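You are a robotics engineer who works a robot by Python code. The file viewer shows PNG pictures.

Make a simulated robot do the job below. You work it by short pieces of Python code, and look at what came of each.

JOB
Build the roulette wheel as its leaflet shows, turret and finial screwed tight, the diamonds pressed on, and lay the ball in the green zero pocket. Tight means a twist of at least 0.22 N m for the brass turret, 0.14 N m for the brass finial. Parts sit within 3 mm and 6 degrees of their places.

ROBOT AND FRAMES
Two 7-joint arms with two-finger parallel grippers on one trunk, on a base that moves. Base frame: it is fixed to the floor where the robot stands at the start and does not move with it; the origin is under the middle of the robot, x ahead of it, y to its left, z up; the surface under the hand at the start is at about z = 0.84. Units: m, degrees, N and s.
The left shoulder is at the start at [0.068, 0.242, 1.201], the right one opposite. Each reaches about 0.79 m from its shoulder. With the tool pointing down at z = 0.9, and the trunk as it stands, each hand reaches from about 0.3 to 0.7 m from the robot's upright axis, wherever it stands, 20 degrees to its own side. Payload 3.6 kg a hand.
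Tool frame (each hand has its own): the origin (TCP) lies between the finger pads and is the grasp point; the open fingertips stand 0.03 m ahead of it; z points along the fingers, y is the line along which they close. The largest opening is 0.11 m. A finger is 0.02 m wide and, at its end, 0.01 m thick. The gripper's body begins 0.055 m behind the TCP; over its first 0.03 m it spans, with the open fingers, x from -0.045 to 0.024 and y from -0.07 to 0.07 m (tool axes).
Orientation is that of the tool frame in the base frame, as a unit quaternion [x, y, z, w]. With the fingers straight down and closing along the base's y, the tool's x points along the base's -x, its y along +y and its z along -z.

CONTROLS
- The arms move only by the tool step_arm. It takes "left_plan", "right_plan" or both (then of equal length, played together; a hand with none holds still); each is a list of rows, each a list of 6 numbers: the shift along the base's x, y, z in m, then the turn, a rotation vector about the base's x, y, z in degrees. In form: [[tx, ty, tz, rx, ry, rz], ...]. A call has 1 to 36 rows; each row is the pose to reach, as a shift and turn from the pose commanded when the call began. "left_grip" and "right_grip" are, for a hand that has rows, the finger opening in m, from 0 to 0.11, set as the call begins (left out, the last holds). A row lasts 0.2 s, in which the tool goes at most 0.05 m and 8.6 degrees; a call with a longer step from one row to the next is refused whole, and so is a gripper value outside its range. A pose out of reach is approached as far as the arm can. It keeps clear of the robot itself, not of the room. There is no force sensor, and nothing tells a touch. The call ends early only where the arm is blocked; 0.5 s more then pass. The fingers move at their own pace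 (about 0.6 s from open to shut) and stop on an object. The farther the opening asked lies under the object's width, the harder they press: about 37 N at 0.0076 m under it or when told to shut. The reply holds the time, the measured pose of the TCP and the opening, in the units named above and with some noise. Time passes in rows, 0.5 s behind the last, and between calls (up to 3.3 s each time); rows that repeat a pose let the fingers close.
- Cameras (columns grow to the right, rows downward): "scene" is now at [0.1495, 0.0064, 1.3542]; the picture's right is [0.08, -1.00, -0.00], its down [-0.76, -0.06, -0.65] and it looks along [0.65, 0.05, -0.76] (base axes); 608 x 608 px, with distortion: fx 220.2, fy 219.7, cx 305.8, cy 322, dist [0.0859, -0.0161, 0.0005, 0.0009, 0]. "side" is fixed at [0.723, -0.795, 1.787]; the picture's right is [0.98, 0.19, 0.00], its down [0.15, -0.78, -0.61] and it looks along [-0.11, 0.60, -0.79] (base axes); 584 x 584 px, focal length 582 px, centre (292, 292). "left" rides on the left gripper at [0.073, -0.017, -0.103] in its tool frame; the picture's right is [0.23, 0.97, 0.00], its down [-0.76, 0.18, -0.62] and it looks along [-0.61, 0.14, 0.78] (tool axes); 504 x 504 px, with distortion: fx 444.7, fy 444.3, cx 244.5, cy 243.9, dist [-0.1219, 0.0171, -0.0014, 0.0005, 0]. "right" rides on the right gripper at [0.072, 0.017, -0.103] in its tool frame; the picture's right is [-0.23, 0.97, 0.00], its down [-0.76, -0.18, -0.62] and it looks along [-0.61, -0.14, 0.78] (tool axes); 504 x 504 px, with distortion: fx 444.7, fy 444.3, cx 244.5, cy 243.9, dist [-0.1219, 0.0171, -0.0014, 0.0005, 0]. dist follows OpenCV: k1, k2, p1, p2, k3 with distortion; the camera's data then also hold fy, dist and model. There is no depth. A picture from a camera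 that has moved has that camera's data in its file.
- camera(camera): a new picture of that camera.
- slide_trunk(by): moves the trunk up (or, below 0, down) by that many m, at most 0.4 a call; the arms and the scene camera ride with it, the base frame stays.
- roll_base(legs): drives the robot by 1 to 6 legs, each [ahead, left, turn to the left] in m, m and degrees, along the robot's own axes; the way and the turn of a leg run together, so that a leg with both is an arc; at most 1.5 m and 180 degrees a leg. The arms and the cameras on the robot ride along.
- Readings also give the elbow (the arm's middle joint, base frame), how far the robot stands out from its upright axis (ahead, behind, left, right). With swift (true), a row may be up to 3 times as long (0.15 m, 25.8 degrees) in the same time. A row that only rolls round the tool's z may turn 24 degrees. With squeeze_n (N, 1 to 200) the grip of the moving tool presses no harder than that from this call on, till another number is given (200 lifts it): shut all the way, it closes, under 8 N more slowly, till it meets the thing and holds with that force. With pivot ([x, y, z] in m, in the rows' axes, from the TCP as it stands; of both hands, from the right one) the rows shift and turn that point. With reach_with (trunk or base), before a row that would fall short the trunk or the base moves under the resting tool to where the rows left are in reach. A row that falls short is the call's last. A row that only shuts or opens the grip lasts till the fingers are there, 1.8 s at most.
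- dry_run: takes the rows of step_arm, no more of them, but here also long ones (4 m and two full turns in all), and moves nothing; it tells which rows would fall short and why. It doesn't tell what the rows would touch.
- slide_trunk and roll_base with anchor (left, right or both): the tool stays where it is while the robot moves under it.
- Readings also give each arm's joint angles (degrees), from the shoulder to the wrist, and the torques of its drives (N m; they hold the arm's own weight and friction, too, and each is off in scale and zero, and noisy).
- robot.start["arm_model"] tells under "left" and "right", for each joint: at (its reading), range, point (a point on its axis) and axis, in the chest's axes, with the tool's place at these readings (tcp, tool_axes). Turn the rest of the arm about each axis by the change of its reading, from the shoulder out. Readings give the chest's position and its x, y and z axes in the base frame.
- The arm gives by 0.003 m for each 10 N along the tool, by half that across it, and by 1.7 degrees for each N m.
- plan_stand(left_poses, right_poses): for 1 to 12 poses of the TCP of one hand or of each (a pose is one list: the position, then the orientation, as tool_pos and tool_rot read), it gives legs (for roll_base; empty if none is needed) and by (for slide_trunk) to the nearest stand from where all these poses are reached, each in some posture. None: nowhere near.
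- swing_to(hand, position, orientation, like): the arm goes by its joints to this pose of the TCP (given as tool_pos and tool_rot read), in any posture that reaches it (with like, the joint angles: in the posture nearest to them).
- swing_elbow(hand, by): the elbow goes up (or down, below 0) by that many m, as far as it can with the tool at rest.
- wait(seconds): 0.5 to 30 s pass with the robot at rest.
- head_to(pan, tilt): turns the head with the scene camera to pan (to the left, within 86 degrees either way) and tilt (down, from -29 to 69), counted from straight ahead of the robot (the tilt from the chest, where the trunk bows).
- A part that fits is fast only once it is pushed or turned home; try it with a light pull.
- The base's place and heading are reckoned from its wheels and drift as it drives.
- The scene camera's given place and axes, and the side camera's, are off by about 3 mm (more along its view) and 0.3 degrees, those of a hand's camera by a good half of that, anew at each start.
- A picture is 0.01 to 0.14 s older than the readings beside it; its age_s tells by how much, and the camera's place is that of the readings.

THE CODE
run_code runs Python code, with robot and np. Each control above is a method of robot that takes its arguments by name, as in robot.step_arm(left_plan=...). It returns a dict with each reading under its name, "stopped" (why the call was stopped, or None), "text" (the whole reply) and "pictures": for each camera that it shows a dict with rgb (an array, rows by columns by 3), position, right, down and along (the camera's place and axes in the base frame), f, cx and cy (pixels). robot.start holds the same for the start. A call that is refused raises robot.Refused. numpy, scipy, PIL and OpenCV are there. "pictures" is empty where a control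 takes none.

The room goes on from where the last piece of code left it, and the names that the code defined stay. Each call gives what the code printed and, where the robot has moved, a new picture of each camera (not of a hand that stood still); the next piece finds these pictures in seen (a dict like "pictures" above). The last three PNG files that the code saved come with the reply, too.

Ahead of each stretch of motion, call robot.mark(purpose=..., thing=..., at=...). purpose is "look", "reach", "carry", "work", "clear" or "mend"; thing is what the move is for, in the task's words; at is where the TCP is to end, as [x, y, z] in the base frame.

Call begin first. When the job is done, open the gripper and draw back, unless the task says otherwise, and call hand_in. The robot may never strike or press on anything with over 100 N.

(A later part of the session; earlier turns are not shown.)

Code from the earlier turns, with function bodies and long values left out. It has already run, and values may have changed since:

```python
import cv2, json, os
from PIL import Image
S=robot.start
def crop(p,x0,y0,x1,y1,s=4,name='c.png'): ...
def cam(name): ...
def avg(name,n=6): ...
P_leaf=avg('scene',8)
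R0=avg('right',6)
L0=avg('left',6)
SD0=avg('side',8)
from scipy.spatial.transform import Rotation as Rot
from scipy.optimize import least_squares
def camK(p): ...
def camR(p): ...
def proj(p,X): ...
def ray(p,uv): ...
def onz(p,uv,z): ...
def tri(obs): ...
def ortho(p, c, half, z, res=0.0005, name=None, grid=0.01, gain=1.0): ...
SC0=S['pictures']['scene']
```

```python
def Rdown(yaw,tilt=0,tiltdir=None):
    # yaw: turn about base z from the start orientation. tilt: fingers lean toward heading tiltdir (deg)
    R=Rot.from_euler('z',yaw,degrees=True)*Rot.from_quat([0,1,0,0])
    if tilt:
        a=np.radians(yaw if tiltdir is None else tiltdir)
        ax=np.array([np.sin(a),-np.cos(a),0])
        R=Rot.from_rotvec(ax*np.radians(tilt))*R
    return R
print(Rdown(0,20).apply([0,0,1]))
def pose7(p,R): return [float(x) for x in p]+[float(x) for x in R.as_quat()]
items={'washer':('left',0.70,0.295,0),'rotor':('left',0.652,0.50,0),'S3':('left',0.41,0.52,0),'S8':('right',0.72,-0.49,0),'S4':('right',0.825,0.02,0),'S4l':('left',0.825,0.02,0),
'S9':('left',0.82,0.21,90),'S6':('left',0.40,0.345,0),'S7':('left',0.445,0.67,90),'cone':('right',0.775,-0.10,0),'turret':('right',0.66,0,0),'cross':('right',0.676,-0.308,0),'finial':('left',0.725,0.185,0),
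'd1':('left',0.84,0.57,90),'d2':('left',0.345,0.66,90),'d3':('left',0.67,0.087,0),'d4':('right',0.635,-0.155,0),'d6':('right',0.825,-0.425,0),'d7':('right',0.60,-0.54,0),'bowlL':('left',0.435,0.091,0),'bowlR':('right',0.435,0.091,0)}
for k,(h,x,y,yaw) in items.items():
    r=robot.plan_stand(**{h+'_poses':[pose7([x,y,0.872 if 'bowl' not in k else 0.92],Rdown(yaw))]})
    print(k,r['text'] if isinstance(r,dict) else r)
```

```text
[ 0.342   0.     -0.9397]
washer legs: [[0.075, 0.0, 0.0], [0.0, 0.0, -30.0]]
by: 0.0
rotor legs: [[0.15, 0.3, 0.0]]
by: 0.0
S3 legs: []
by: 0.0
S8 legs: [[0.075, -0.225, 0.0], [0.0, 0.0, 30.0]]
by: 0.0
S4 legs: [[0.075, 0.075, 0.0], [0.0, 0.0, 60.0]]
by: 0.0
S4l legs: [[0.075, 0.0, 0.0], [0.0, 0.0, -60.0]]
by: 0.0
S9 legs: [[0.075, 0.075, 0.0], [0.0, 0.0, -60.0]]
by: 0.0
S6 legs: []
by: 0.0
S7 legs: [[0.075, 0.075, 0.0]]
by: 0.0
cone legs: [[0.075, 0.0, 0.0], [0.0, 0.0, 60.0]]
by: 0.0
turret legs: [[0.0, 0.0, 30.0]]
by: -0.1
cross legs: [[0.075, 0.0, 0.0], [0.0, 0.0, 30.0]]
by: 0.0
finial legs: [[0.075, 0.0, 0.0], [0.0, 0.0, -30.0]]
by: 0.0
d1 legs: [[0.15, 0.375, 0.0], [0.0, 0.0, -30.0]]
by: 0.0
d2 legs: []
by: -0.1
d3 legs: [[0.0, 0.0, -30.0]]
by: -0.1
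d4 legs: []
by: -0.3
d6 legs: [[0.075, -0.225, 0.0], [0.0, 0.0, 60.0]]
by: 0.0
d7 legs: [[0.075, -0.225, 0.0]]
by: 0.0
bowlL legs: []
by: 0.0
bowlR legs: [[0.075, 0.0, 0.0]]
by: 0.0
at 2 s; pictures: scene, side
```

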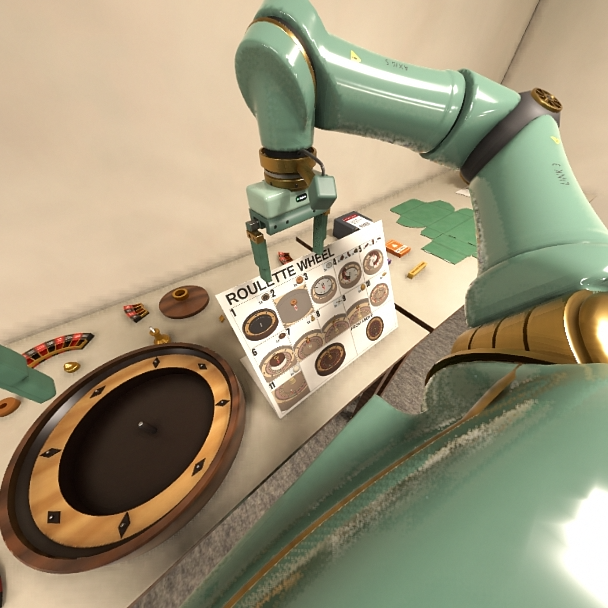

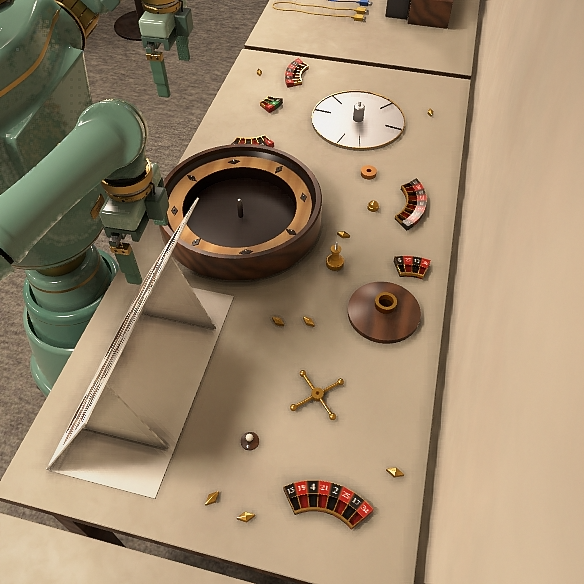

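```python
crop(SD0,0,0,292,440,3,'a.png')
crop(SC0,0,400,608,608,2,'b.png')
ortho(SC0,(0.3,0.0),(0.5,1.3),0.0,res=0.002,name='c.png',grid=0.2)
for uv in [(0,499),(243,48),(470,80),(415,584)]:
    print(uv,onz(SD0,uv,0.842))
for uv in [(0,427),(300,467),(608,523)]:
    print(uv,onz(SC0,uv,0.842))
# leaflet corners
print('leaf TL',tri([(SD0,(198,197)),(SC0,(396.5,298)),(P_leaf,(215,295))]))
print('leaf TR',tri([(SD0,(58,443)),(P_leaf,(381.5,220))]))
print('leaf BR',tri([(SD0,(47,467)),(P_leaf,(398.5,326))]))
print('leaf BL',tri([(SC0,(368,438.5)),(P_leaf,(280.5,418))]))
```

```text
(0, 499) [ 0.2051 -0.5835  0.842 ]
(243, 48) [0.2718 0.7981 0.842 ]
(470, 80) [0.9446 0.7538 0.842 ]
(415, 584) [ 0.8683 -0.5848  0.842 ]
(0, 427) [0.2542 0.6388 0.842 ]
(300, 467) [0.2198 0.0237 0.842 ]
(608, 523) [ 0.2005 -0.4782  0.842 ]
leaf TL (array([ 0.4298, -0.1175,  1.1032]), [array([-2.26,  2.28]), array([-0.79, -1.28]), array([-2.05, -0.33])])
leaf TR (array([ 0.3967, -0.5556,  1.0974]), [array([13.2 , -3.75]), array([ 7.04, -0.83])])
leaf BR (array([ 0.2563, -0.523 ,  0.8473]), [array([-1.87,  0.4 ]), array([-1.1 , -0.06])])
leaf BL (array([ 0.2828, -0.1133,  0.834 ]), [array([ 0.05, -0.19]), array([0.05, 0.18])])
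at 2 s; pictures: a.png, b.png, c.png
```

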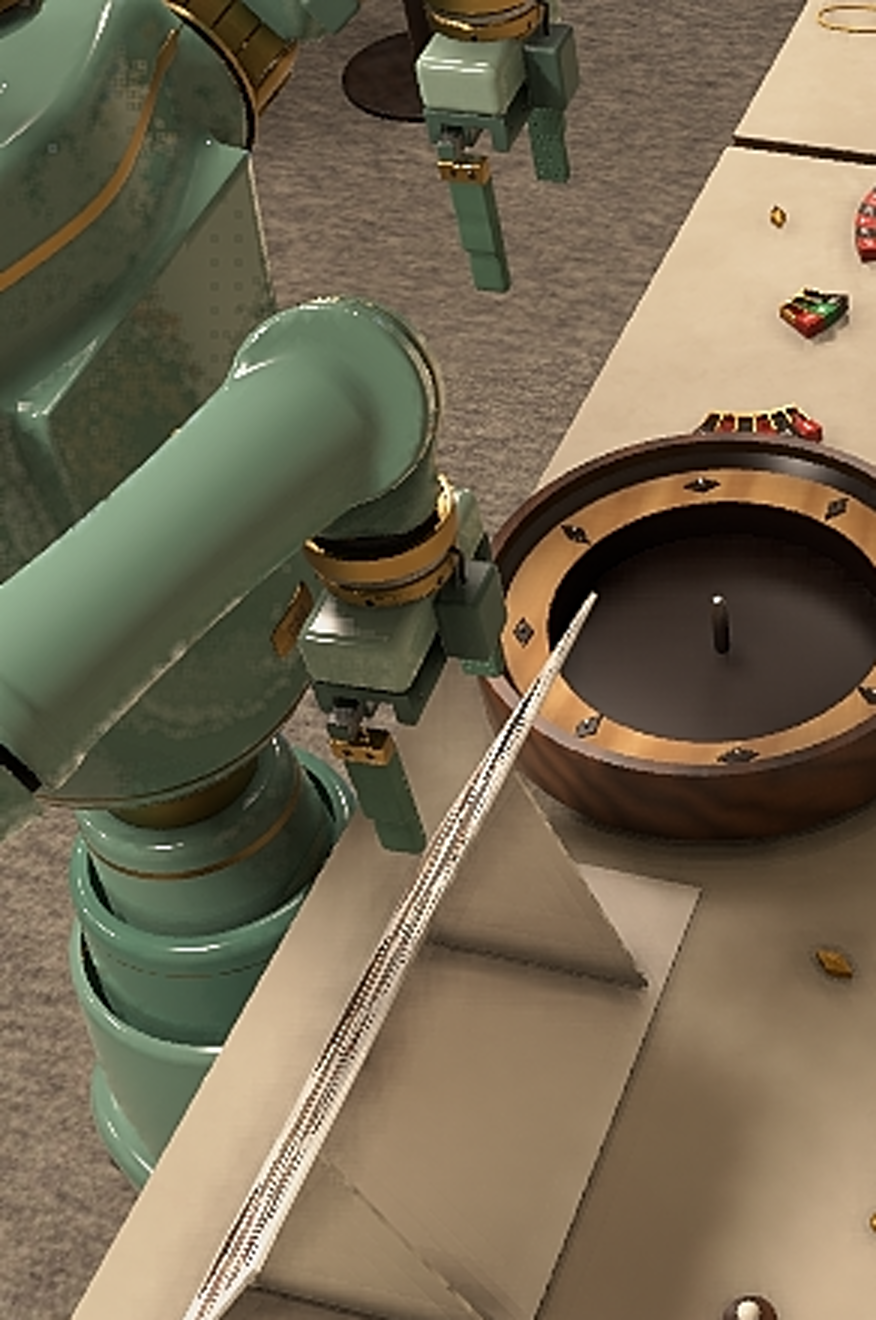

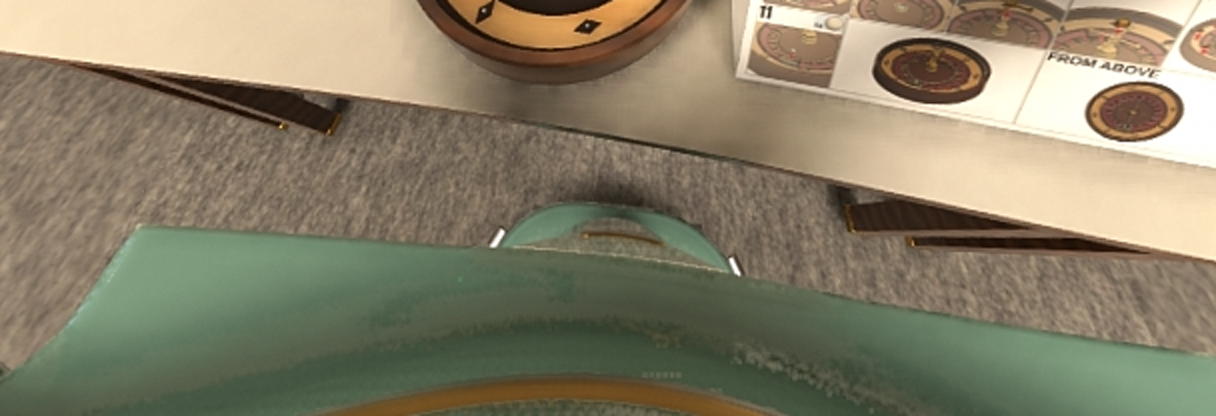

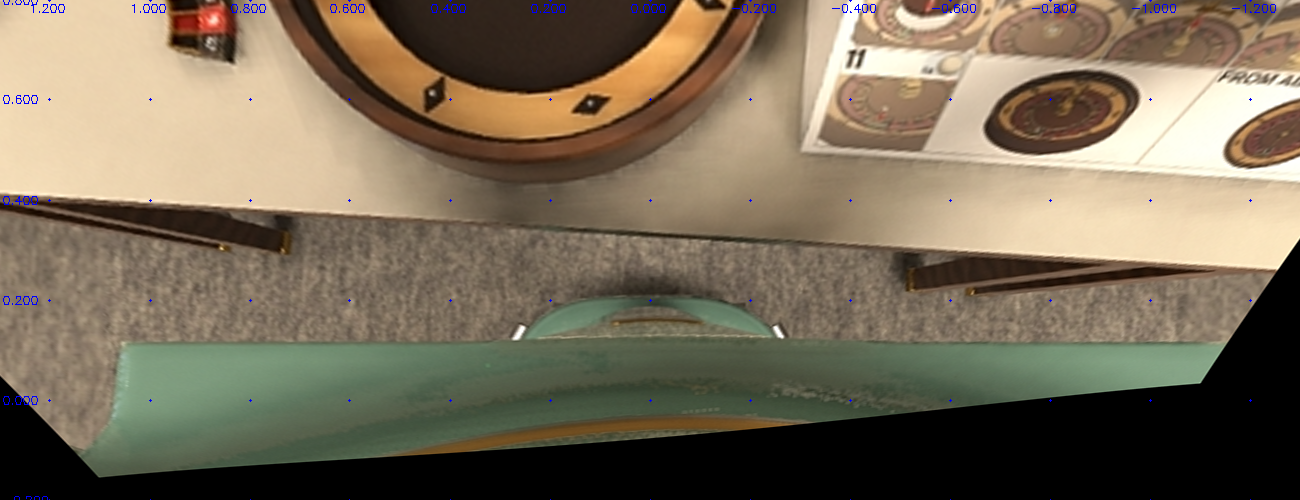

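```python
import time
print('plate',tri([(SD0,(97,207)),(SC0,(311,519))]))
r=robot.dry_run(left_plan=[[0.25,0.18,-0.25,0,0,0]])
print(r['text']); print(r.keys())
r=robot.dry_run(left_plan=[[0.37,0.18,-0.33,0,0,0]])
print(r['text'])
print([m for m in dir(robot) if not m.startswith('_')])
```

```text
plate (array([0.1525, 0.0003, 0.9216]), [array([-0.77,  0.22]), array([-0.6, -1.4])])
every row is in reach
dict_keys(['stopped', 'text', 'every row is in reach', 'pictures'])
left hand would fall short: row 1 (row 1: the arm is stretched; short by 0.055 m and 0.0 degrees; the last pose is in reach with the trunk moved by -0.2 m; with reach_with the robot looks for a place from which the rows are in reach)
['Refused', 'start']
at 2 s; pictures: scene, side
```

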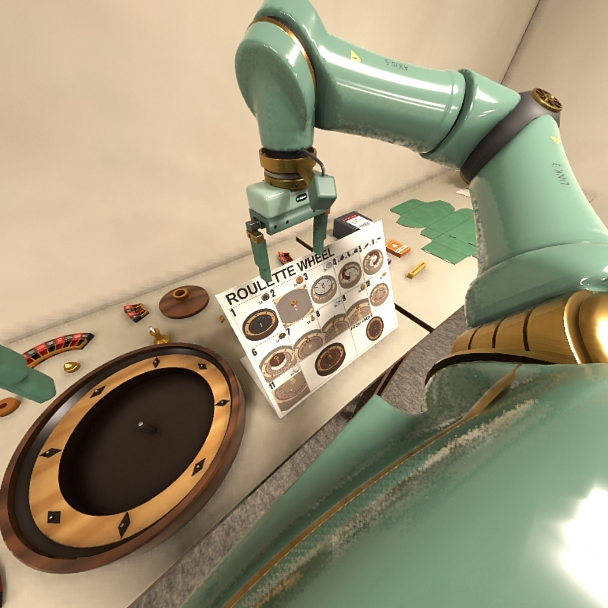

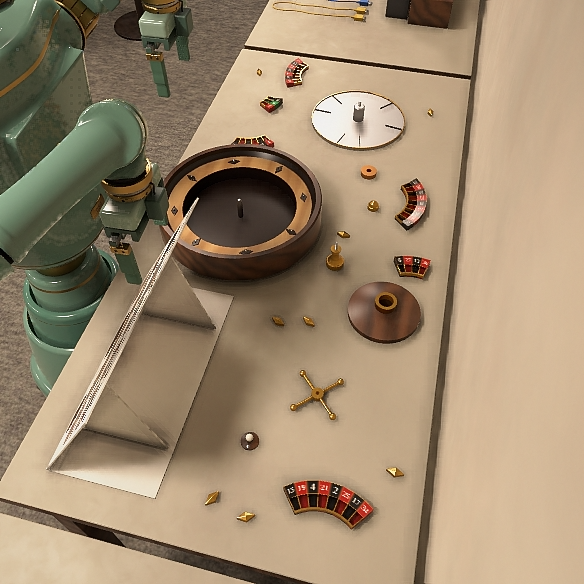

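```python
def overlay(p,curves,box=None,s=4,name='a.png',pts=(),gain=1.0):
    H,W=p['rgb'].shape[:2]
    if box is None: box=(0,0,W,H)
    x0,y0,x1,y1=[int(v) for v in box]
    x0=max(x0,0);y0=max(y0,0);x1=min(x1,W);y1=min(y1,H)
    im=cv2.resize(p['rgb'][y0:y1,x0:x1],None,fx=s,fy=s,interpolation=cv2.INTER_CUBIC)
    if gain!=1: im=(255*(im/255.)**(1/gain)).astype(np.uint8)
    cols=[(0,255,255),(255,0,255),(0,255,0),(255,255,0),(0,120,255),(255,80,80)]
    for i,C in enumerate(curves):
        uv=(proj(p,C)-[x0,y0]+.5)*s-.5
        cv2.polylines(im,[np.round(uv*16).astype(np.int32)],False,cols[i%6],1,cv2.LINE_AA,4)
    for i,X in enumerate(pts):
        uv=(proj(p,X)-[x0,y0]+.5)*s-.5
        cv2.drawMarker(im,tuple(int(round(v)) for v in uv),cols[i%6],cv2.MARKER_CROSS,10,1)
    if name: Image.fromarray(im).save(name)
    return im
def circ(c,r,z=None,n=90,a0=0,a1=360):
    a=np.radians(np.linspace(a0,a1,n+1))
    return np.c_[c[0]+r*np.cos(a),c[1]+r*np.sin(a),np.full(n+1,c[2] if z is None else z)]
overlay(SD0,[circ((0,0),0.12,z) for z in (0.6,0.7,0.8,0.84,0.9)],(0,130,200,400),5,'a.png',pts=[(0,0,z) for z in (0.6,0.7,0.8,0.84,0.9)])
for yy in (0.0,0.1,0.2,0.3,0.4):
  for xx in (0.72,0.76,0.80):
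    r=robot.plan_stand(left_poses=[pose7([xx,yy+0.242,0.872],Rdown(0))])
    print(xx,yy,r['text'].replace('\n',' '))
```

```text
0.72 0.0 legs: [[0.075, 0.075, 0.0], [0.0, 0.0, -30.0]] by: 0.0
0.76 0.0 legs: [[0.075, 0.075, 0.0], [0.0, 0.0, -60.0]] by: 0.0
0.8 0.0 legs: [[0.075, 0.15, 0.0], [0.0, 0.0, -60.0]] by: 0.0
0.72 0.1 legs: [[0.075, 0.15, 0.0], [0.0, 0.0, -30.0]] by: 0.0
0.76 0.1 legs: [[0.075, 0.15, 0.0], [0.0, 0.0, -60.0]] by: 0.0
0.8 0.1 legs: [[0.075, 0.225, 0.0], [0.0, 0.0, -60.0]] by: 0.0
0.72 0.2 legs: [[0.15, 0.3, 0.0], [0.0, 0.0, -15.0]] by: 0.0
0.76 0.2 legs: [[0.15, 0.375, 0.0], [0.0, 0.0, -30.0]] by: 0.0
0.8 0.2 legs: [[0.15, 0.375, 0.0], [0.0, 0.0, -30.0]] by: 0.0
0.72 0.3 legs: [[0.15, 0.3, 0.0], [0.0, 0.0, -15.0]] by: 0.0
0.76 0.3 legs: [[0.15, 0.375, 0.0], [0.0, 0.0, -30.0]] by: 0.0
0.8 0.3 legs: [[0.15, 0.375, 0.0], [0.0, 0.0, -30.0]] by: 0.0
0.72 0.4 legs: [[0.15, 0.3, 0.0], [0.0, 0.0, -15.0]] by: 0.0
0.76 0.4 legs: [[0.15, 0.375, 0.0], [0.0, 0.0, -30.0]] by: 0.0
0.8 0.4 legs: [[0.15, 0.45, 0.0], [0.0, 0.0, -30.0]] by: 0.0
at 2 s; pictures: scene, side, a.png
```

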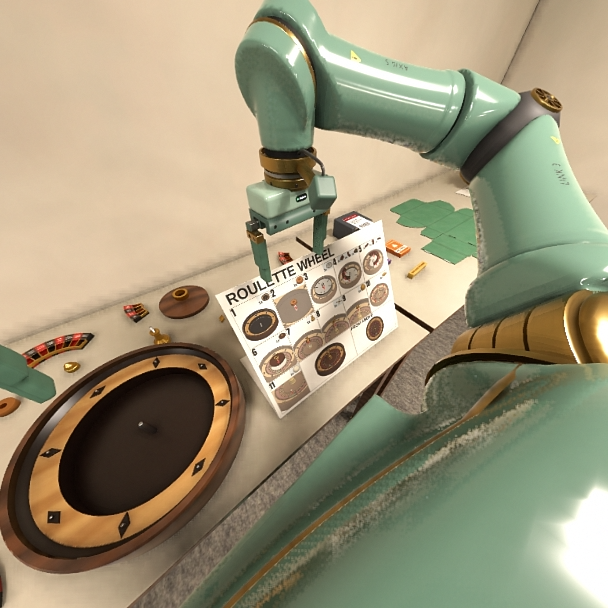

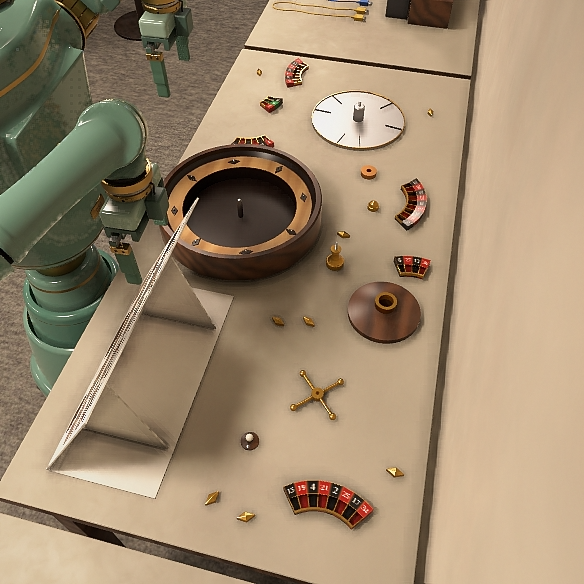

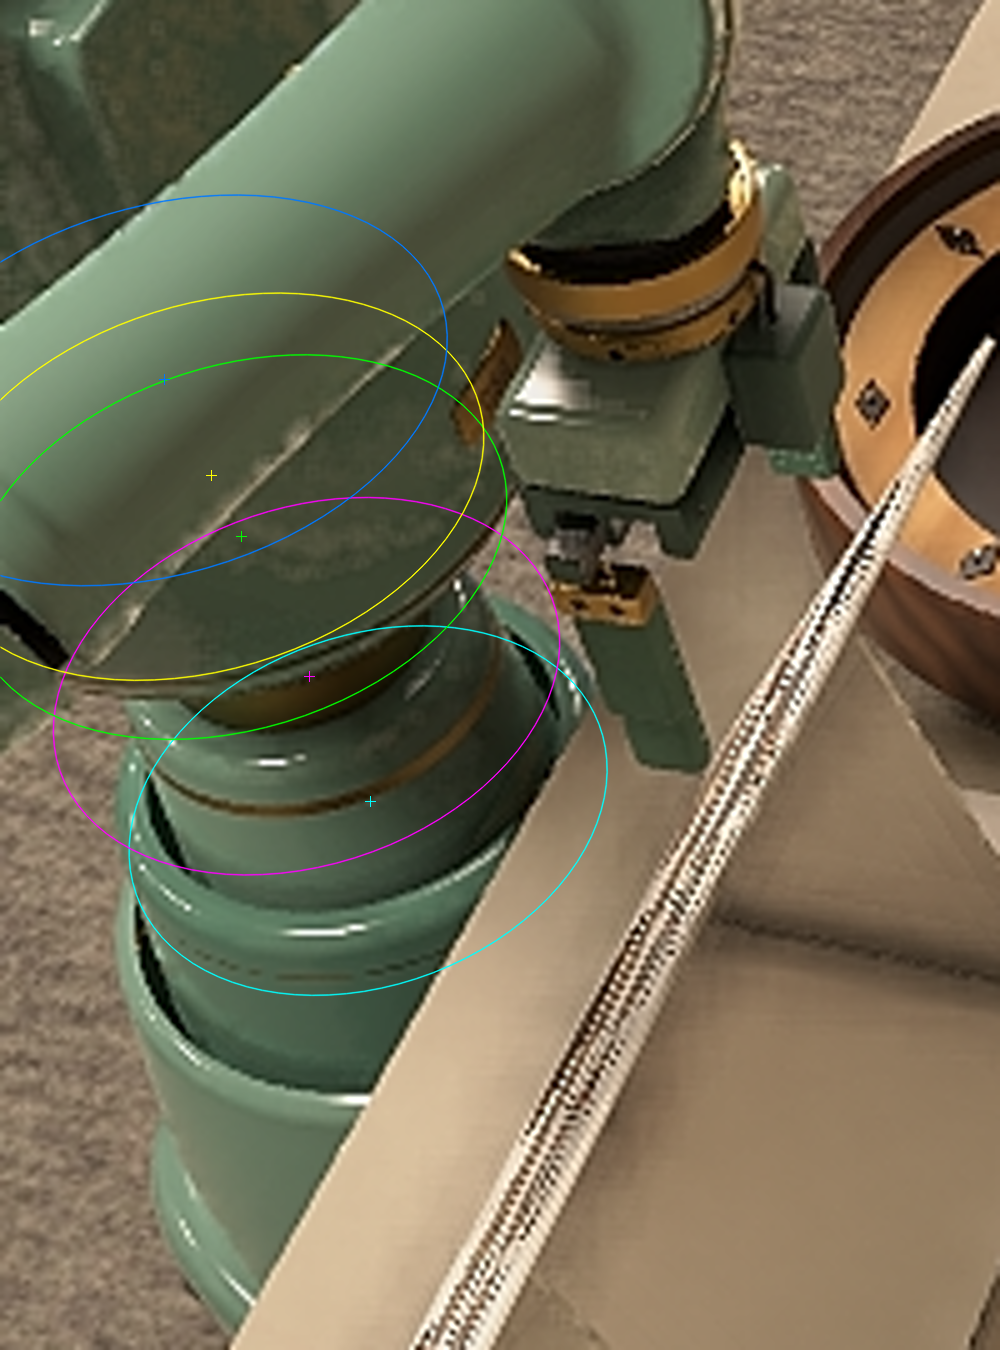

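```python
AM=S['arm_model']
def rodr(a,t):
    K=np.array([[0,-a[2],a[1]],[a[2],0,-a[0]],[-a[1],a[0],0]])
    return np.eye(3)+np.sin(t)*K+(1-np.cos(t))*K@K
MOD={}
for h in ('left','right'):
    m=AM[h]; ax=np.array(m['axis']); ax/=np.linalg.norm(ax,axis=1)[:,None]
    T=np.array(m['tool_axes']).T; u,s,vt=np.linalg.svd(T)
    MOD[h]=dict(at=np.array(m['at']),pt=np.array(m['point']),ax=ax,tcp=np.array(m['tcp']),R=u@vt,lo=np.array(m['range'])[:,0],hi=np.array(m['range'])[:,1])
def fk(h,q):
    m=MOD[h]; R=np.eye(3); t=np.zeros(3); P=[];A=[]
    for i in range(7):
        P.append(R@m['pt'][i]+t); A.append(R@m['ax'][i])
        Ri=rodr(m['ax'][i],np.radians(q[i]-m['at'][i])); ti=m['pt'][i]-Ri@m['pt'][i]
        t=R@ti+t; R=R@Ri
    return R@m['tcp']+t,R@m['R'],np.array(P),np.array(A)
def chest_of(r):
    C=np.array(r['chest axes']).T; u,s,vt=np.linalg.svd(C)
    return np.array(r['chest position']),u@vt
c0,C0=chest_of(S)
for h in ('left','right'):
    p,R,P,A=fk(h,S[h+'_joint angles']); print(c0+C0@p,S[h+'_tool_pos'],c0+C0@P[3],S[h+'_elbow'])
    print(np.linalg.norm(P[3]-P[1]),np.linalg.norm(P[5]-P[3]),np.linalg.norm(p-P[5]))
    # axis intersections
    def dl(i,j):
        n=np.cross(A[i],A[j]); return abs((P[i]-P[j])@n)/np.linalg.norm(n), np.degrees(np.arccos(A[i]@A[j]))
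    print([np.round(dl(i,i+1),4) for i in range(6)], np.round(dl(4,6),4))
    for q4 in (2,10,20,30,40,60,144):
        q=np.array(S[h+'_joint angles']); q[3]=q4; p,R,P,A=fk(h,q); print(q4,round(np.linalg.norm(P[5]-P[1]),4),end='; ')
    print()
t0=time.time()
for i in range(5): r=robot.dry_run(left_plan=[[0.2,0.18,-0.33,0,0,0]])
print((time.time()-t0)/5)
t0=time.time()
r=robot.dry_run(left_plan=[[0.4,0.18,-0.33,0,0,0]]);print(time.time()-t0,r['text'])
```

```text
[0.3318 0.111  1.2067] [0.3307, 0.1113, 1.2064] [0.2715 0.3939 1.3867] [0.269, 0.3969, 1.3853]
0.31339314095112286 0.28953698147707246 0.19000539465020405
[array([ 0.    , 90.0021]), array([ 0.    , 90.0033]), array([ 0.0291, 90.0005]), array([ 0.0292, 90.0019]), array([ 0.    , 59.9873]), array([ 0.    , 59.9885])] [ 0.    88.299]
2 0.601; 10 0.6029; 20 0.6011; 30 0.5948; 40 0.5839; 60 0.549; 144 0.2419; 
[ 0.3986 -0.2596  1.1486] [0.3972, -0.2601, 1.1477] [ 0.2419 -0.4937  1.2727] [0.2393, -0.4954, 1.2726]
0.31339618684287956 0.2894627071460755 0.19009116234505047
[array([ 0.    , 89.9992]), array([ 0.    , 90.0003]), array([ 0.0292, 89.9996]), array([ 0.0291, 89.9975]), array([ 0.    , 59.9934]), array([ 0.    , 59.9892])] [  0.     101.3588]
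2 0.601; 10 0.6028; 20 0.6011; 30 0.5947; 40 0.5838; 60 0.5489; 144 0.242; 
0.2109227180480957
0.44204020500183105 left hand would fall short: row 1 (row 1: the arm is stretched; short by 0.09 m and 0.0 degrees; the last pose is in reach with the trunk moved by -0.2 m; with reach_with the robot looks for a place from which the rows are in reach)
at 2 s; pictures: scene, side
```

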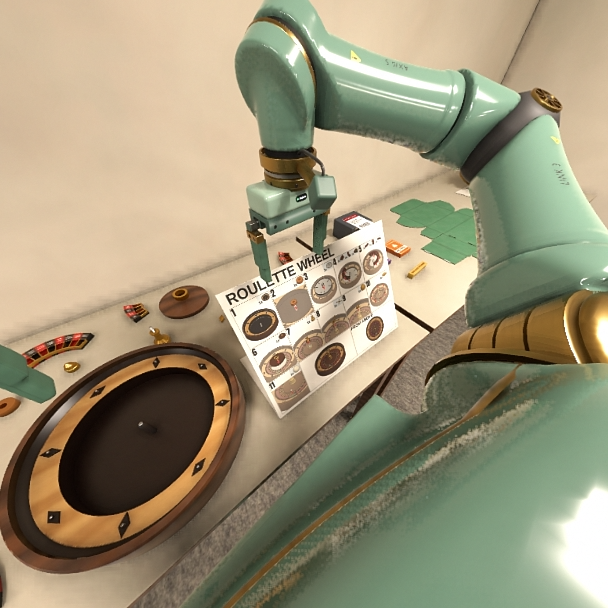

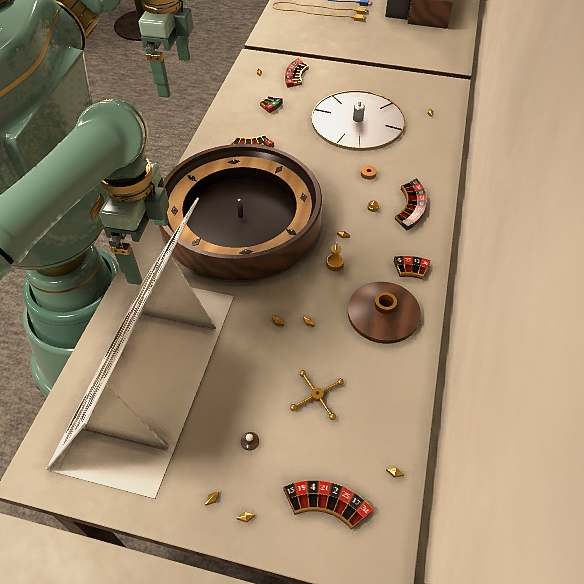

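```python
RM={}
p0=np.array(S['left_tool_pos'])
def code_of(t):
    if 'every row' in t: return '#'
    if 'stretched' in t: return '.'
    if 'joint' in t: return 'j'
    if 'itself' in t or 'robot' in t.split('; the last')[0].split('with reach_with')[0]: return 's'
    return '?'
t0=time.time()
xs=np.arange(0.65,-0.11,-0.075); ys=np.arange(0.75,-0.31,-0.075)
for x in xs:
    row=''
    for y in ys:
        if np.hypot(x-0.068,y-0.242)>0.61: row+='  '; continue
        d=np.array([x,y,0.875])-p0
        mid=[d[0],d[1],-0.2,0,0,0]
        t=robot.dry_run(left_plan=[mid,list(d)+[0,0,0]])['text']
        RM[(round(x,3),round(y,3))]=t; row+=code_of(t)+' '
    print('%.3f'%x,row)
    if time.time()-t0>100: break
print(time.time()-t0)
import re
for k in [(0.275,0.3),(0.2,0.3),(0.2,0.45),(0.275,0.0),(0.35,-0.15),(0.125,0.6),(0.35,0.225)]:
    print(k,RM.get(k))
```

```text
0.650           . # # # .           
0.575       # # # # # # # # j       
0.500     # # # # # # # # # # j     
0.425   # # # # # # # # # # # ? ?   
0.350 # # # # # # # # # # # # # ?   
0.275 # # # # # j j j j s s s # j ? 
0.200 j # # j j j j j j s s s s j j 
0.125 j j j j j j j j j j s s s s ? 
0.050 j j j j j j j j j j s s s s s 
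-0.025 j j j j j j j j j j s s s s s 
-0.100 j j j j j j j j j j s s s s s 
51.14576315879822
(0.275, 0.3) left hand would fall short: row 1, 2 (row 1: joint 4 at its end (1 is at the shoulder); short by 0.112 m and 0.0 degrees; another posture of the arm reaches the last pose; with reach_with the robot looks for a place from which the rows are in reach)
(0.2, 0.3) left hand would fall short: row 1, 2 (row 1: joint 4 at its end (1 is at the shoulder); short by 0.177 m and 0.0 degrees; the last pose is in reach with the trunk moved by 0.05 m; with reach_with the robot looks for a place from which the rows are in reach)
(0.2, 0.45) left hand would fall short: row 1, 2 (row 1: joint 4 at its end (1 is at the shoulder); short by 0.252 m and 0.0 degrees; another posture of the arm reaches the last pose; with reach_with the robot looks for a place from which the rows are in reach)
(0.275, 0.0) left hand would fall short: row 1, 2 (row 1: the arm would meet the robot's body; short by 0.058 m and 0.0 degrees; the last pose is in reach with the trunk moved by 0.05 m; with reach_with the robot looks for a place from which the rows are in reach)
(0.35, -0.15) every row is in reach
(0.125, 0.6) left hand would fall short: row 1, 2 (row 1: joint 4, 5 at its end (1 is at the shoulder); short by 0.395 m and 0.0 degrees; another posture of the arm reaches the last pose; with reach_with the robot looks for a place from which the rows are in reach)
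(0.35, 0.225) every row is in reach
at 2 s; pictures: scene, side
```

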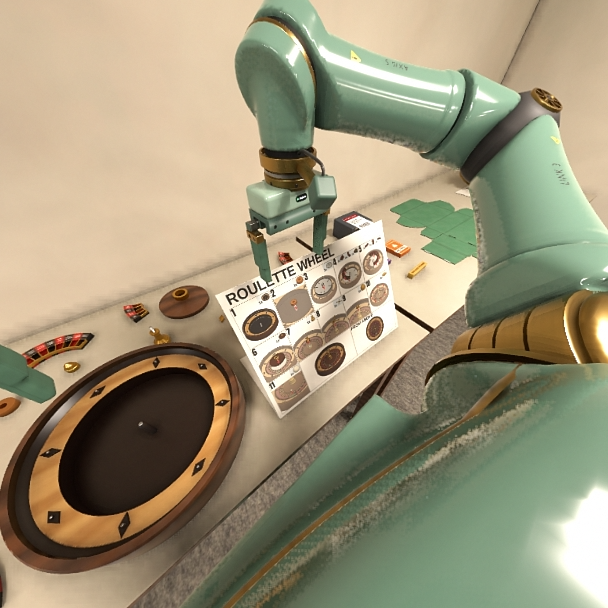

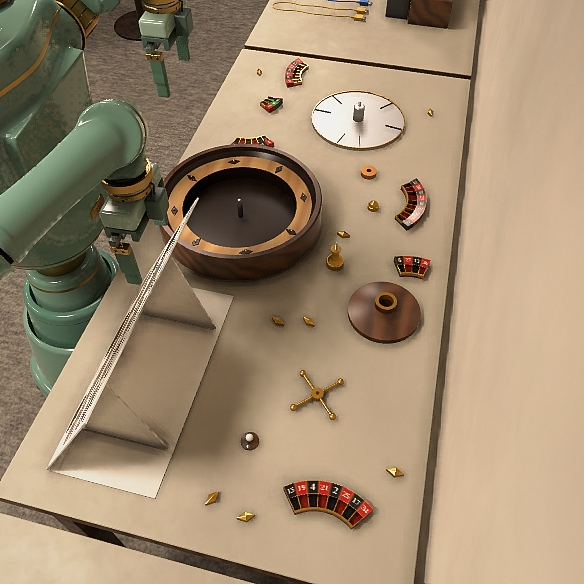

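```python
for i in range(4):
    r=robot.camera(camera='left'); p=r['pictures']['left']
    print(p['position'],p['right'],p['along'],r.get('left_tool_pos'),r.get('left_tool_rot'))
print(r.keys()); print(r['text'])
from scipy.ndimage import map_coordinates, gaussian_filter
CAL={k:np.zeros(6) for k in ('left','right','side','scene')}
def calp(p,d):
    # d: rotvec (rad) and shift (m) in the camera's own axes
    R=camR(p); q=dict(p)
    Rn=(R.T@Rot.from_rotvec(d[:3]).as_matrix()).T
    q['right'],q['down'],q['along']=Rn; q['position']=p['position']+R.T@d[3:]
    return q
def edge_pts(p,C,rng=3.0,minmag=6,sign=None,ch=None):
    """C: (n,3) curve. returns indices, found uv, normals"""
    if '_f' not in p: p['_f']=gaussian_filter(p['rgb'].astype(np.float32),(0.5,0.5,0))
    im=p['_f']; uv=proj(p,C); T=np.gradient(uv,axis=0); T/=np.linalg.norm(T,axis=1)[:,None]+1e-9
    N=np.c_[T[:,1],-T[:,0]]; s=np.arange(-rng-1,rng+1.01,0.25)
    Q=uv[:,None]+N[:,None]*s[None,:,None]
    H,W=im.shape[:2]; ok=(Q[...,0].min(1)>1)&(Q[...,0].max(1)<W-2)&(Q[...,1].min(1)>1)&(Q[...,1].max(1)<H-2)
    V=np.stack([map_coordinates(im[...,c],[Q[...,1],Q[...,0]],order=1,mode='nearest') for c in range(3)],-1)
    G=(V[:,4:]-V[:,:-4]); s2=s[2:-2]
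    if ch is None: M=np.linalg.norm(G,axis=-1)/np.sqrt(3)
    else: M=np.maximum(G@np.asarray(ch,float),0)
    k=M[:,2:-2].argmax(1)+2; idx=np.arange(len(k))
    off=np.zeros(len(k))
    for i in idx:
        w=np.maximum(M[i]-0.6*M[i,k[i]],0); a=b=k[i]
        while a>0 and w[a-1]>0:a-=1
        while b<len(w)-1 and w[b+1]>0:b+=1
        off[i]=(w[a:b+1]@s2[a:b+1])/(w[a:b+1].sum()+1e-9)
    ok&=(M[idx,k]>minmag)&(k>2)&(k<M.shape[1]-3)
    return idx[ok],(uv+N*off[:,None])[ok],N[ok]
B=np.array([0.435,0.091])
cs=[circ(B,0.125,0.894),circ(B,0.154,0.902),circ(B,0.166,0.925),circ(B,0.177,0.925),circ(B,0.125,0.852),circ(B,0.177,0.84)]
overlay(SD0,cs,(150,130,340,300),6,'a.png')
overlay(SC0,cs,(190,290,370,450),6,'b.png')
overlay(L0,cs,(0,0,420,290),3,'c.png',gain=1.5)
```

```text
[0.2585 0.093  1.3096] [-0.2278  0.9737  0.0002] [ 0.6075  0.1424 -0.7814] None None
[0.2585 0.093  1.3096] [-0.2278  0.9737  0.0002] [ 0.6075  0.1424 -0.7814] None None
[0.2585 0.093  1.3096] [-0.2278  0.9737  0.0002] [ 0.6075  0.1424 -0.7814] None None
[0.2585 0.093  1.3096] [-0.2278  0.9737  0.0002] [ 0.6075  0.1424 -0.7814] None None
dict_keys(['stopped', 'text', 'taken', 'pictures'])
taken
at 2 s; pictures: a.png, b.png, c.png
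```

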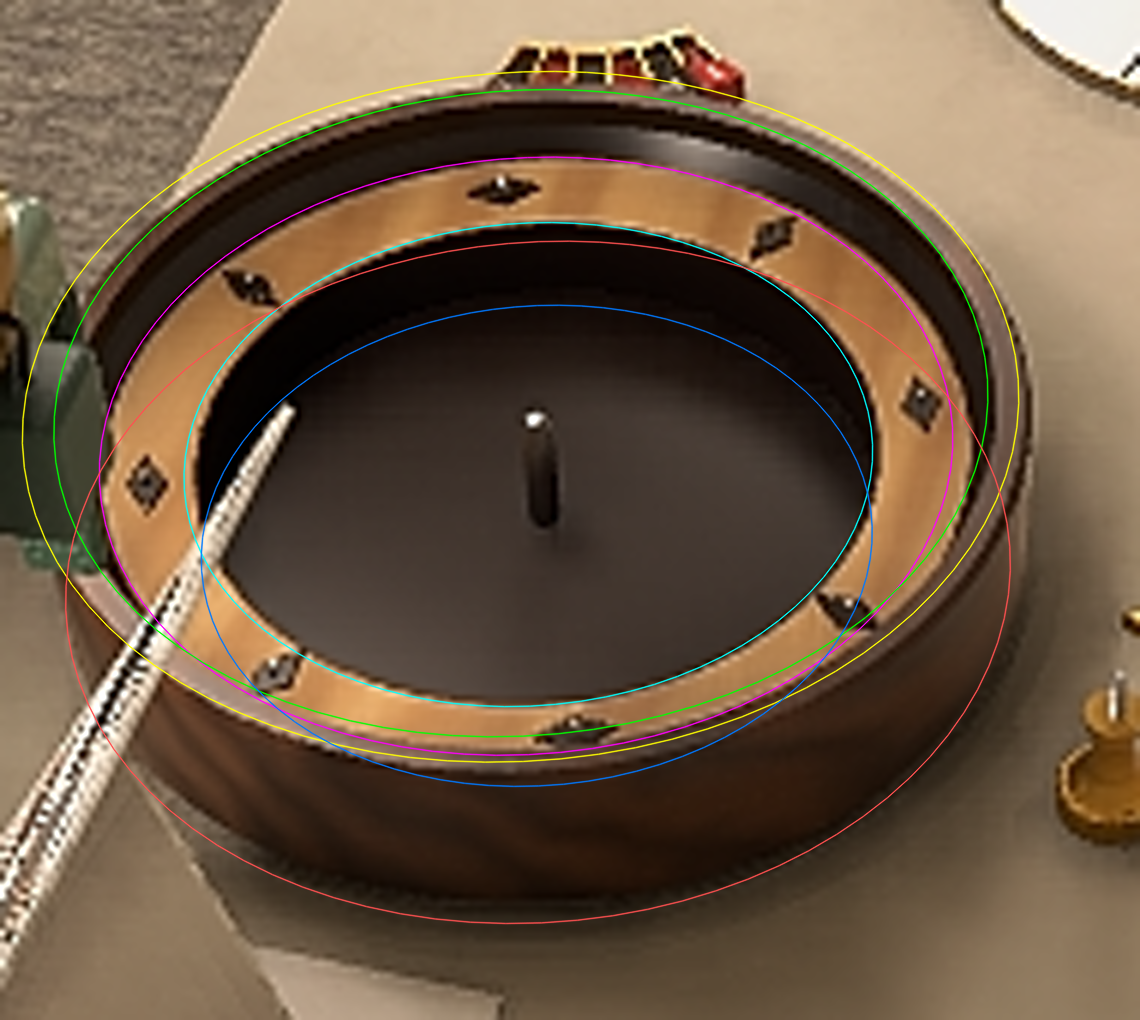

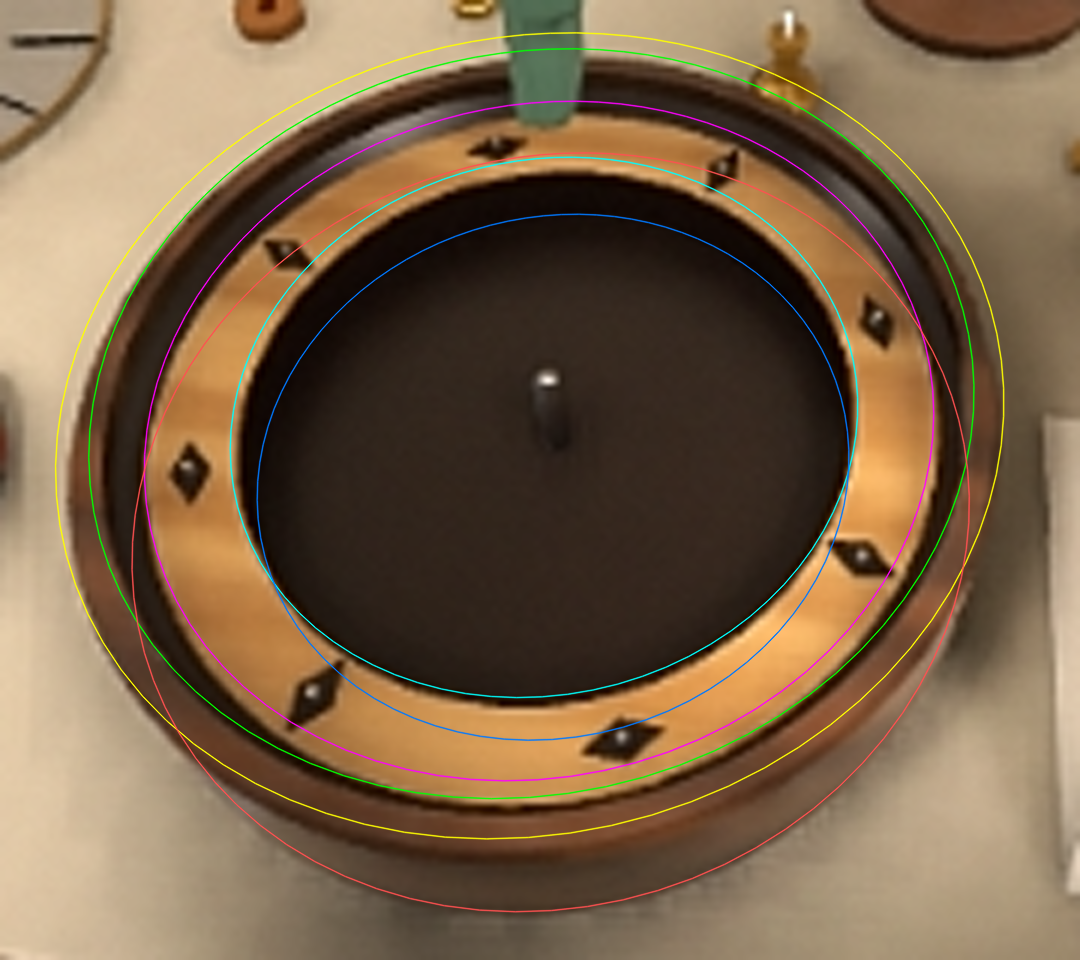

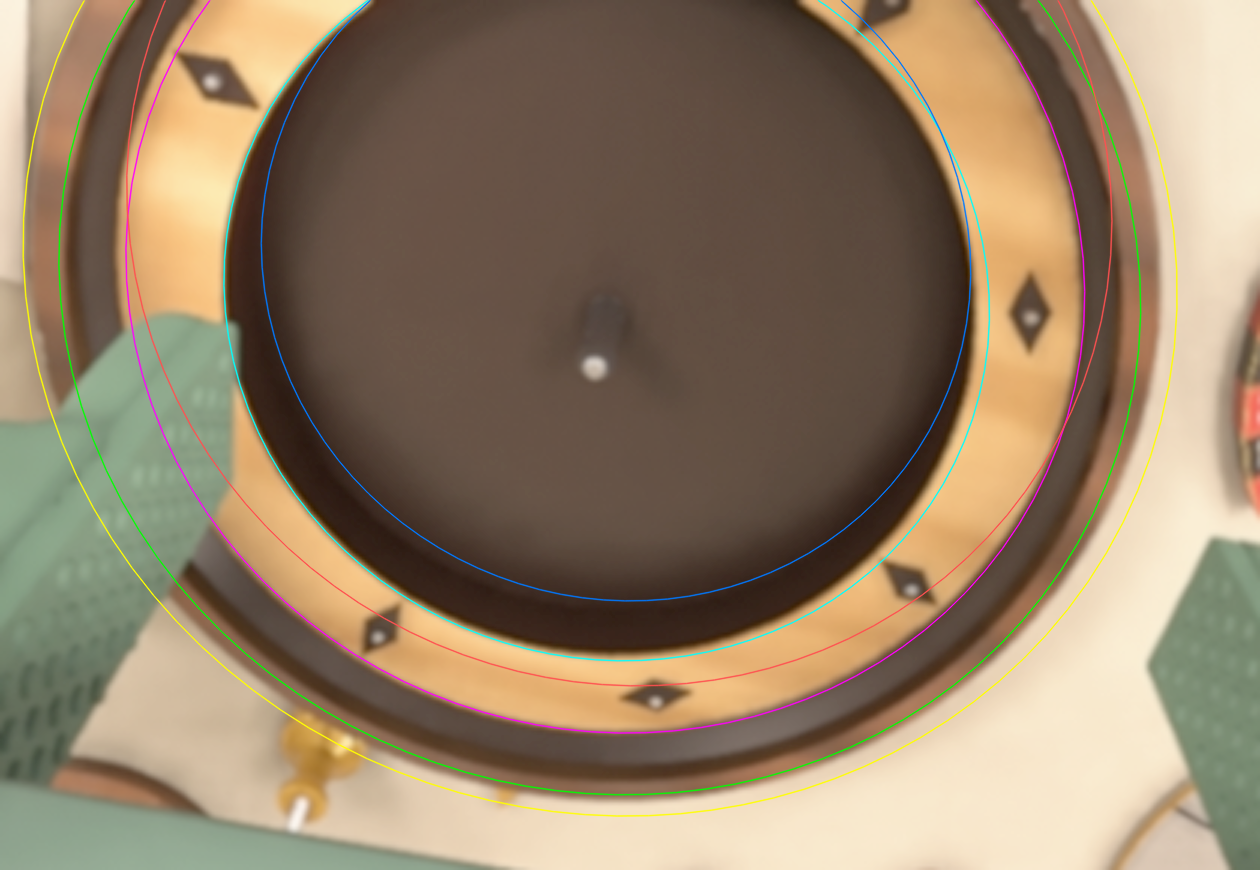

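```python
class Fit:
    def __init__(s): s.v={}; s.prior={}; s.obs=[]; s.free=[]
    def par(s,name,val,sig=None,mean=None,free=True):
        s.v[name]=np.atleast_1d(np.array(val,float)).copy()
        if sig is not None: s.prior[name]=(np.atleast_1d(np.array(val if mean is None else mean,float)).copy(),np.atleast_1d(np.array(sig,float)))
        if free and name not in s.free: s.free.append(name)
        if not free and name in s.free: s.free.remove(name)
    def edge(s,view,fn,w=1.0,ch=None,minmag=6,mask=None,tag=''): s.obs.append(dict(k='e',view=view,fn=fn,w=w,ch=ch,minmag=minmag,mask=mask,tag=tag))
    def point(s,view,fn,uv,w=1.0,tag=''): s.obs.append(dict(k='p',view=view,fn=fn,uv=np.array(uv,float),w=w,tag=tag))
    def pack(s): return np.concatenate([s.v[n] for n in s.free])
    def unpack(s,x):
        i=0
        for n in s.free: k=len(s.v[n]); s.v[n]=x[i:i+k].copy(); i+=k
    def find(s,rng):
        cache={}
        for o in s.obs:
            if o['k']=='e':
                vw=o['view']
                if id(vw) not in cache: cache[id(vw)]=vw(s.v)
                p=cache[id(vw)]; C=o['fn'](s.v)
                idx,uv,N=edge_pts(p,C,rng,o['minmag'],ch=o['ch'])
                if o['mask'] is not None and len(idx):
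                    k=o['mask'](p,uv,C[idx]); idx,uv,N=idx[k],uv[k],N[k]
                o['idx'],o['uv'],o['N']=idx,uv,N
    def res(s,x=None,parts=False,fs=0.5):
        if x is not None: s.unpack(x)
        out=[];cache={}
        for o in s.obs:
            vw=o['view']
            if id(vw) not in cache: cache[id(vw)]=vw(s.v)
            p=cache[id(vw)]
            if o['k']=='e':
                r=((proj(p,o['fn'](s.v)[o['idx']])-o['uv'])*o['N']).sum(1) if len(o['idx']) else np.zeros(0)
            else: r=(proj(p,o['fn'](s.v))-o['uv']).ravel()
            if parts: out.append(r)
            else: out.append(np.sign(r)*fs*np.sqrt(np.log1p((r/fs)**2))*o['w']/0.5)
        if parts: return out
        for n,(m,sg) in s.prior.items():
            if n in s.free: out.append((s.v[n]-m)/sg)
        return np.concatenate(out)
    def solve(s,rngs=(4,2.5,1.5),show=True,nfev=12):
        for rg in rngs:
            s.find(rg)
            r=least_squares(lambda x:s.res(x,fs=max(0.5,rg/3)),s.pack(),x_scale='jac',max_nfev=nfev,diff_step=None); s.unpack(r.x)
        J=r.jac; s.cov=np.linalg.pinv(J.T@J); sd=np.sqrt(np.diag(s.cov)); i=0; s.sd={}
        for n in s.free:
            k=len(s.v[n]); s.sd[n]=sd[i:i+k]; i+=k
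            if show: print(n,s.v[n],'+-',s.sd[n])
        return s.v
    def report(s):
        agg={}
        for o,r in zip(s.obs,s.res(parts=True)): agg.setdefault(o['tag'],[]).append(r)
        for t,rs in agg.items():
            r=np.concatenate(rs)
            if len(r): print('  %s n=%d med|r|=%.2f mean=%.2f'%(t,len(r),np.median(np.abs(r)),np.median(r)),end=';')
        print()
def prep(p):
    if '_f' not in p: p['_f']=gaussian_filter(p['rgb'].astype(np.float32),(0.5,0.5,0))
    return p
def notgreen(p,uv,C):
    im=p['_f']; ok=np.ones(len(uv),bool)
    for dx,dy in ((0,0),(3,0),(-3,0),(0,3),(0,-3)):
        u=np.clip(np.round(uv[:,0]+dx).astype(int),0,im.shape[1]-1); v=np.clip(np.round(uv[:,1]+dy).astype(int),0,im.shape[0]-1)
        c=im[v,u]; ok&=~(c[:,1]>c[:,0]+2)
    return ok
def view(p,camname):
    prep(p); return lambda v: calp(p,v['c_'+camname])
def seg3(a,b,n=8,m=0.15):
    t=np.linspace(m,1-m,n)[:,None]; return np.asarray(a)*(1-t)+np.asarray(b)*t
def site(v,k):
    # frame of diamond site k: origin on the apron, radial (up-slope), tangential, normal
    a=np.radians(v['ph'][0]+45*k); er=np.array([np.cos(a),np.sin(a),0]); et=np.array([-np.sin(a),np.cos(a),0])
    r1,z1=v['ap_in']; r2,z2=v['ap_out']; sl=np.arctan2(z2-z1,r2-r1); rp=v['rp'][0]
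    o=np.r_[v['B'],z1+(rp-r1)*np.tan(sl)]+er*rp
    return o,er*np.cos(sl)+np.array([0,0,np.sin(sl)]),et,-er*np.sin(sl)+np.array([0,0,np.cos(sl)])
def mark_corners(v,k):
    o,er,et,n=site(v,k); L,W=v['mk']
    a,b=(et,er) if k%2==0 else (er,et)
    return np.array([o+a*L,o+b*W,o-a*L,o-b*W])
F=Fit()
for c,sg in (('left',1),('right',1),('side',1.7),('scene',1.7)): F.par('c_'+c,np.zeros(6),np.array([.003]*3+[.0015,.0015,.002])*sg)
F.par('B',[0.436,0.089]);F.par('ap_in',[0.123,0.889]);F.par('ap_out',[0.156,0.898]);F.par('rim',[0.176,0.916]);F.par('rp',[0.139]);F.par('ph',[20.5]);F.par('mk',[0.015,0.007])
VW={'SD0':view(SD0,'side'),'SC0':view(SC0,'scene'),'SC1':view(P_leaf,'scene'),'L0':view(L0,'left')}
# starting points: the marks' centres
pk={'SD0':[(920,405),(772,237),(503,190),(250,288),(146,484),(277,674),(572,731),(845,610)],'SC0':[(495,147),(287,254),(189,473),(316,695),(623,740),(862,558),(876,321),(723,168)]}
for k,(u,v_) in enumerate(pk['SC0']):
    X=onz(SC0,(190+(u+.5)/6-.5,290+(v_+.5)/6-.5),0.8935); print(k,X,np.degrees(np.arctan2(X[1]-0.089,X[0]-0.436)).round(1),np.hypot(X[1]-0.089,X[0]-0.436).round(4))
```

```text
0 [0.5632 0.1371 0.8935] 20.7 0.136
1 [0.4925 0.2158 0.8935] 66.0 0.1388
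2 [0.3851 0.222  0.8935] 110.9 0.1424
3 [0.3062 0.1505 0.8935] 154.7 0.1436
4 [0.2994 0.0441 0.8935] -161.8 0.1438
5 [ 0.3707 -0.0359  0.8935] -117.6 0.1409
6 [ 0.4778 -0.0418  0.8935] -72.3 0.1373
7 [0.559  0.0288 0.8935] -26.1 0.1369
at 2 s; pictures: none, as the robot has not moved
```

```python
F.v['ph'][:]=19.8; F.v['B'][:]=[0.434,0.089]
LUM=np.array([1,1,1])/3.
def add_bowl(F,vw,tag,w=0.3,marks=range(8),rim=True,n=90,wm=None):
    # ch sign: normal N=(Ty,-Tx); resolved by trying both through magnitude
    F.edge(vw,lambda v:circ(v['B'],*v['ap_in'],n=n),w=w,minmag=12,mask=notgreen,tag=tag+'in')
    F.edge(vw,lambda v:circ(v['B'],*v['ap_out'],n=n),w=w,minmag=12,mask=notgreen,tag=tag+'out')
    if rim: F.edge(vw,lambda v:circ(v['B'],*v['rim'],n=n),w=w*.6,minmag=12,mask=notgreen,tag=tag+'rim')
    for k in marks:
        for j in range(4):
            F.edge(vw,lambda v,k=k,j=j:(lambda c:seg3(c[j],c[(j+1)%4],4,0.25))(mark_corners(v,k)),w=w if wm is None else wm,minmag=10,mask=notgreen,tag=tag+'mk')
for t,vw in VW.items(): add_bowl(F,vw,t,marks=[])
F.solve((4,3,2),show=False)
F.obs=[]
for t,vw in VW.items(): add_bowl(F,vw,t)
F.solve((2.5,1.5,1.5)); F.report()
v=F.v
cs=[circ(v['B'],*v[k]) for k in ('ap_in','ap_out','rim')]+[mark_corners(v,k)[[0,1,2,3,0]] for k in range(8)]
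overlay(VW['L0'](v),cs,(0,0,420,290),3,'c.png',gain=1.5)
overlay(VW['SD0'](v),cs,(150,130,340,300),6,'a.png')
```

```text
c_left [ 0.0022  0.0016  0.0007  0.0009 -0.0011 -0.0001] +- [0.0023 0.0026 0.0029 0.0013 0.0012 0.0016]
c_right [ 0.  0. -0.  0. -0. -0.] +- [0.003  0.003  0.003  0.0015 0.0015 0.002 ]
c_side [-0.0038 -0.0015 -0.0008 -0.0003  0.0008 -0.0002] +- [0.0021 0.0021 0.0046 0.0024 0.0024 0.0032]
c_scene [ 0.0006  0.002   0.0018  0.0003 -0.0018 -0.0025] +- [0.0026 0.0032 0.0031 0.0014 0.0018 0.0016]
B [0.4357 0.0898] +- [0.0015 0.0015]
ap_in [0.1248 0.8868] +- [0.0005 0.0025]
ap_out [0.1577 0.8913] +- [0.0006 0.0025]
rim [0.1794 0.9094] +- [0.0009 0.0026]
rp [-1.212e+23] +- [0.]
ph [-1.068e+23] +- [0.]
mk [ 2.5263e+23 -1.1002e+24] +- [0. 0.]
  SD0in n=89 med|r|=0.11 mean=-0.00;  SD0out n=73 med|r|=0.20 mean=-0.08;  SD0rim n=47 med|r|=0.19 mean=0.16;  SC0in n=91 med|r|=0.08 mean=0.04;  SC0out n=86 med|r|=0.15 mean=-0.11;  SC0rim n=72 med|r|=0.16 mean=0.01;  SC1in n=91 med|r|=0.14 mean=0.14;  SC1out n=91 med|r|=0.21 mean=-0.07;  SC1rim n=62 med|r|=0.25 mean=0.17;  L0in n=72 med|r|=0.10 mean=-0.10;  L0out n=61 med|r|=0.44 mean=0.43;  L0rim n=52 med|r|=0.14 mean=-0.10;
at 2 s; pictures: c.png, a.png
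```

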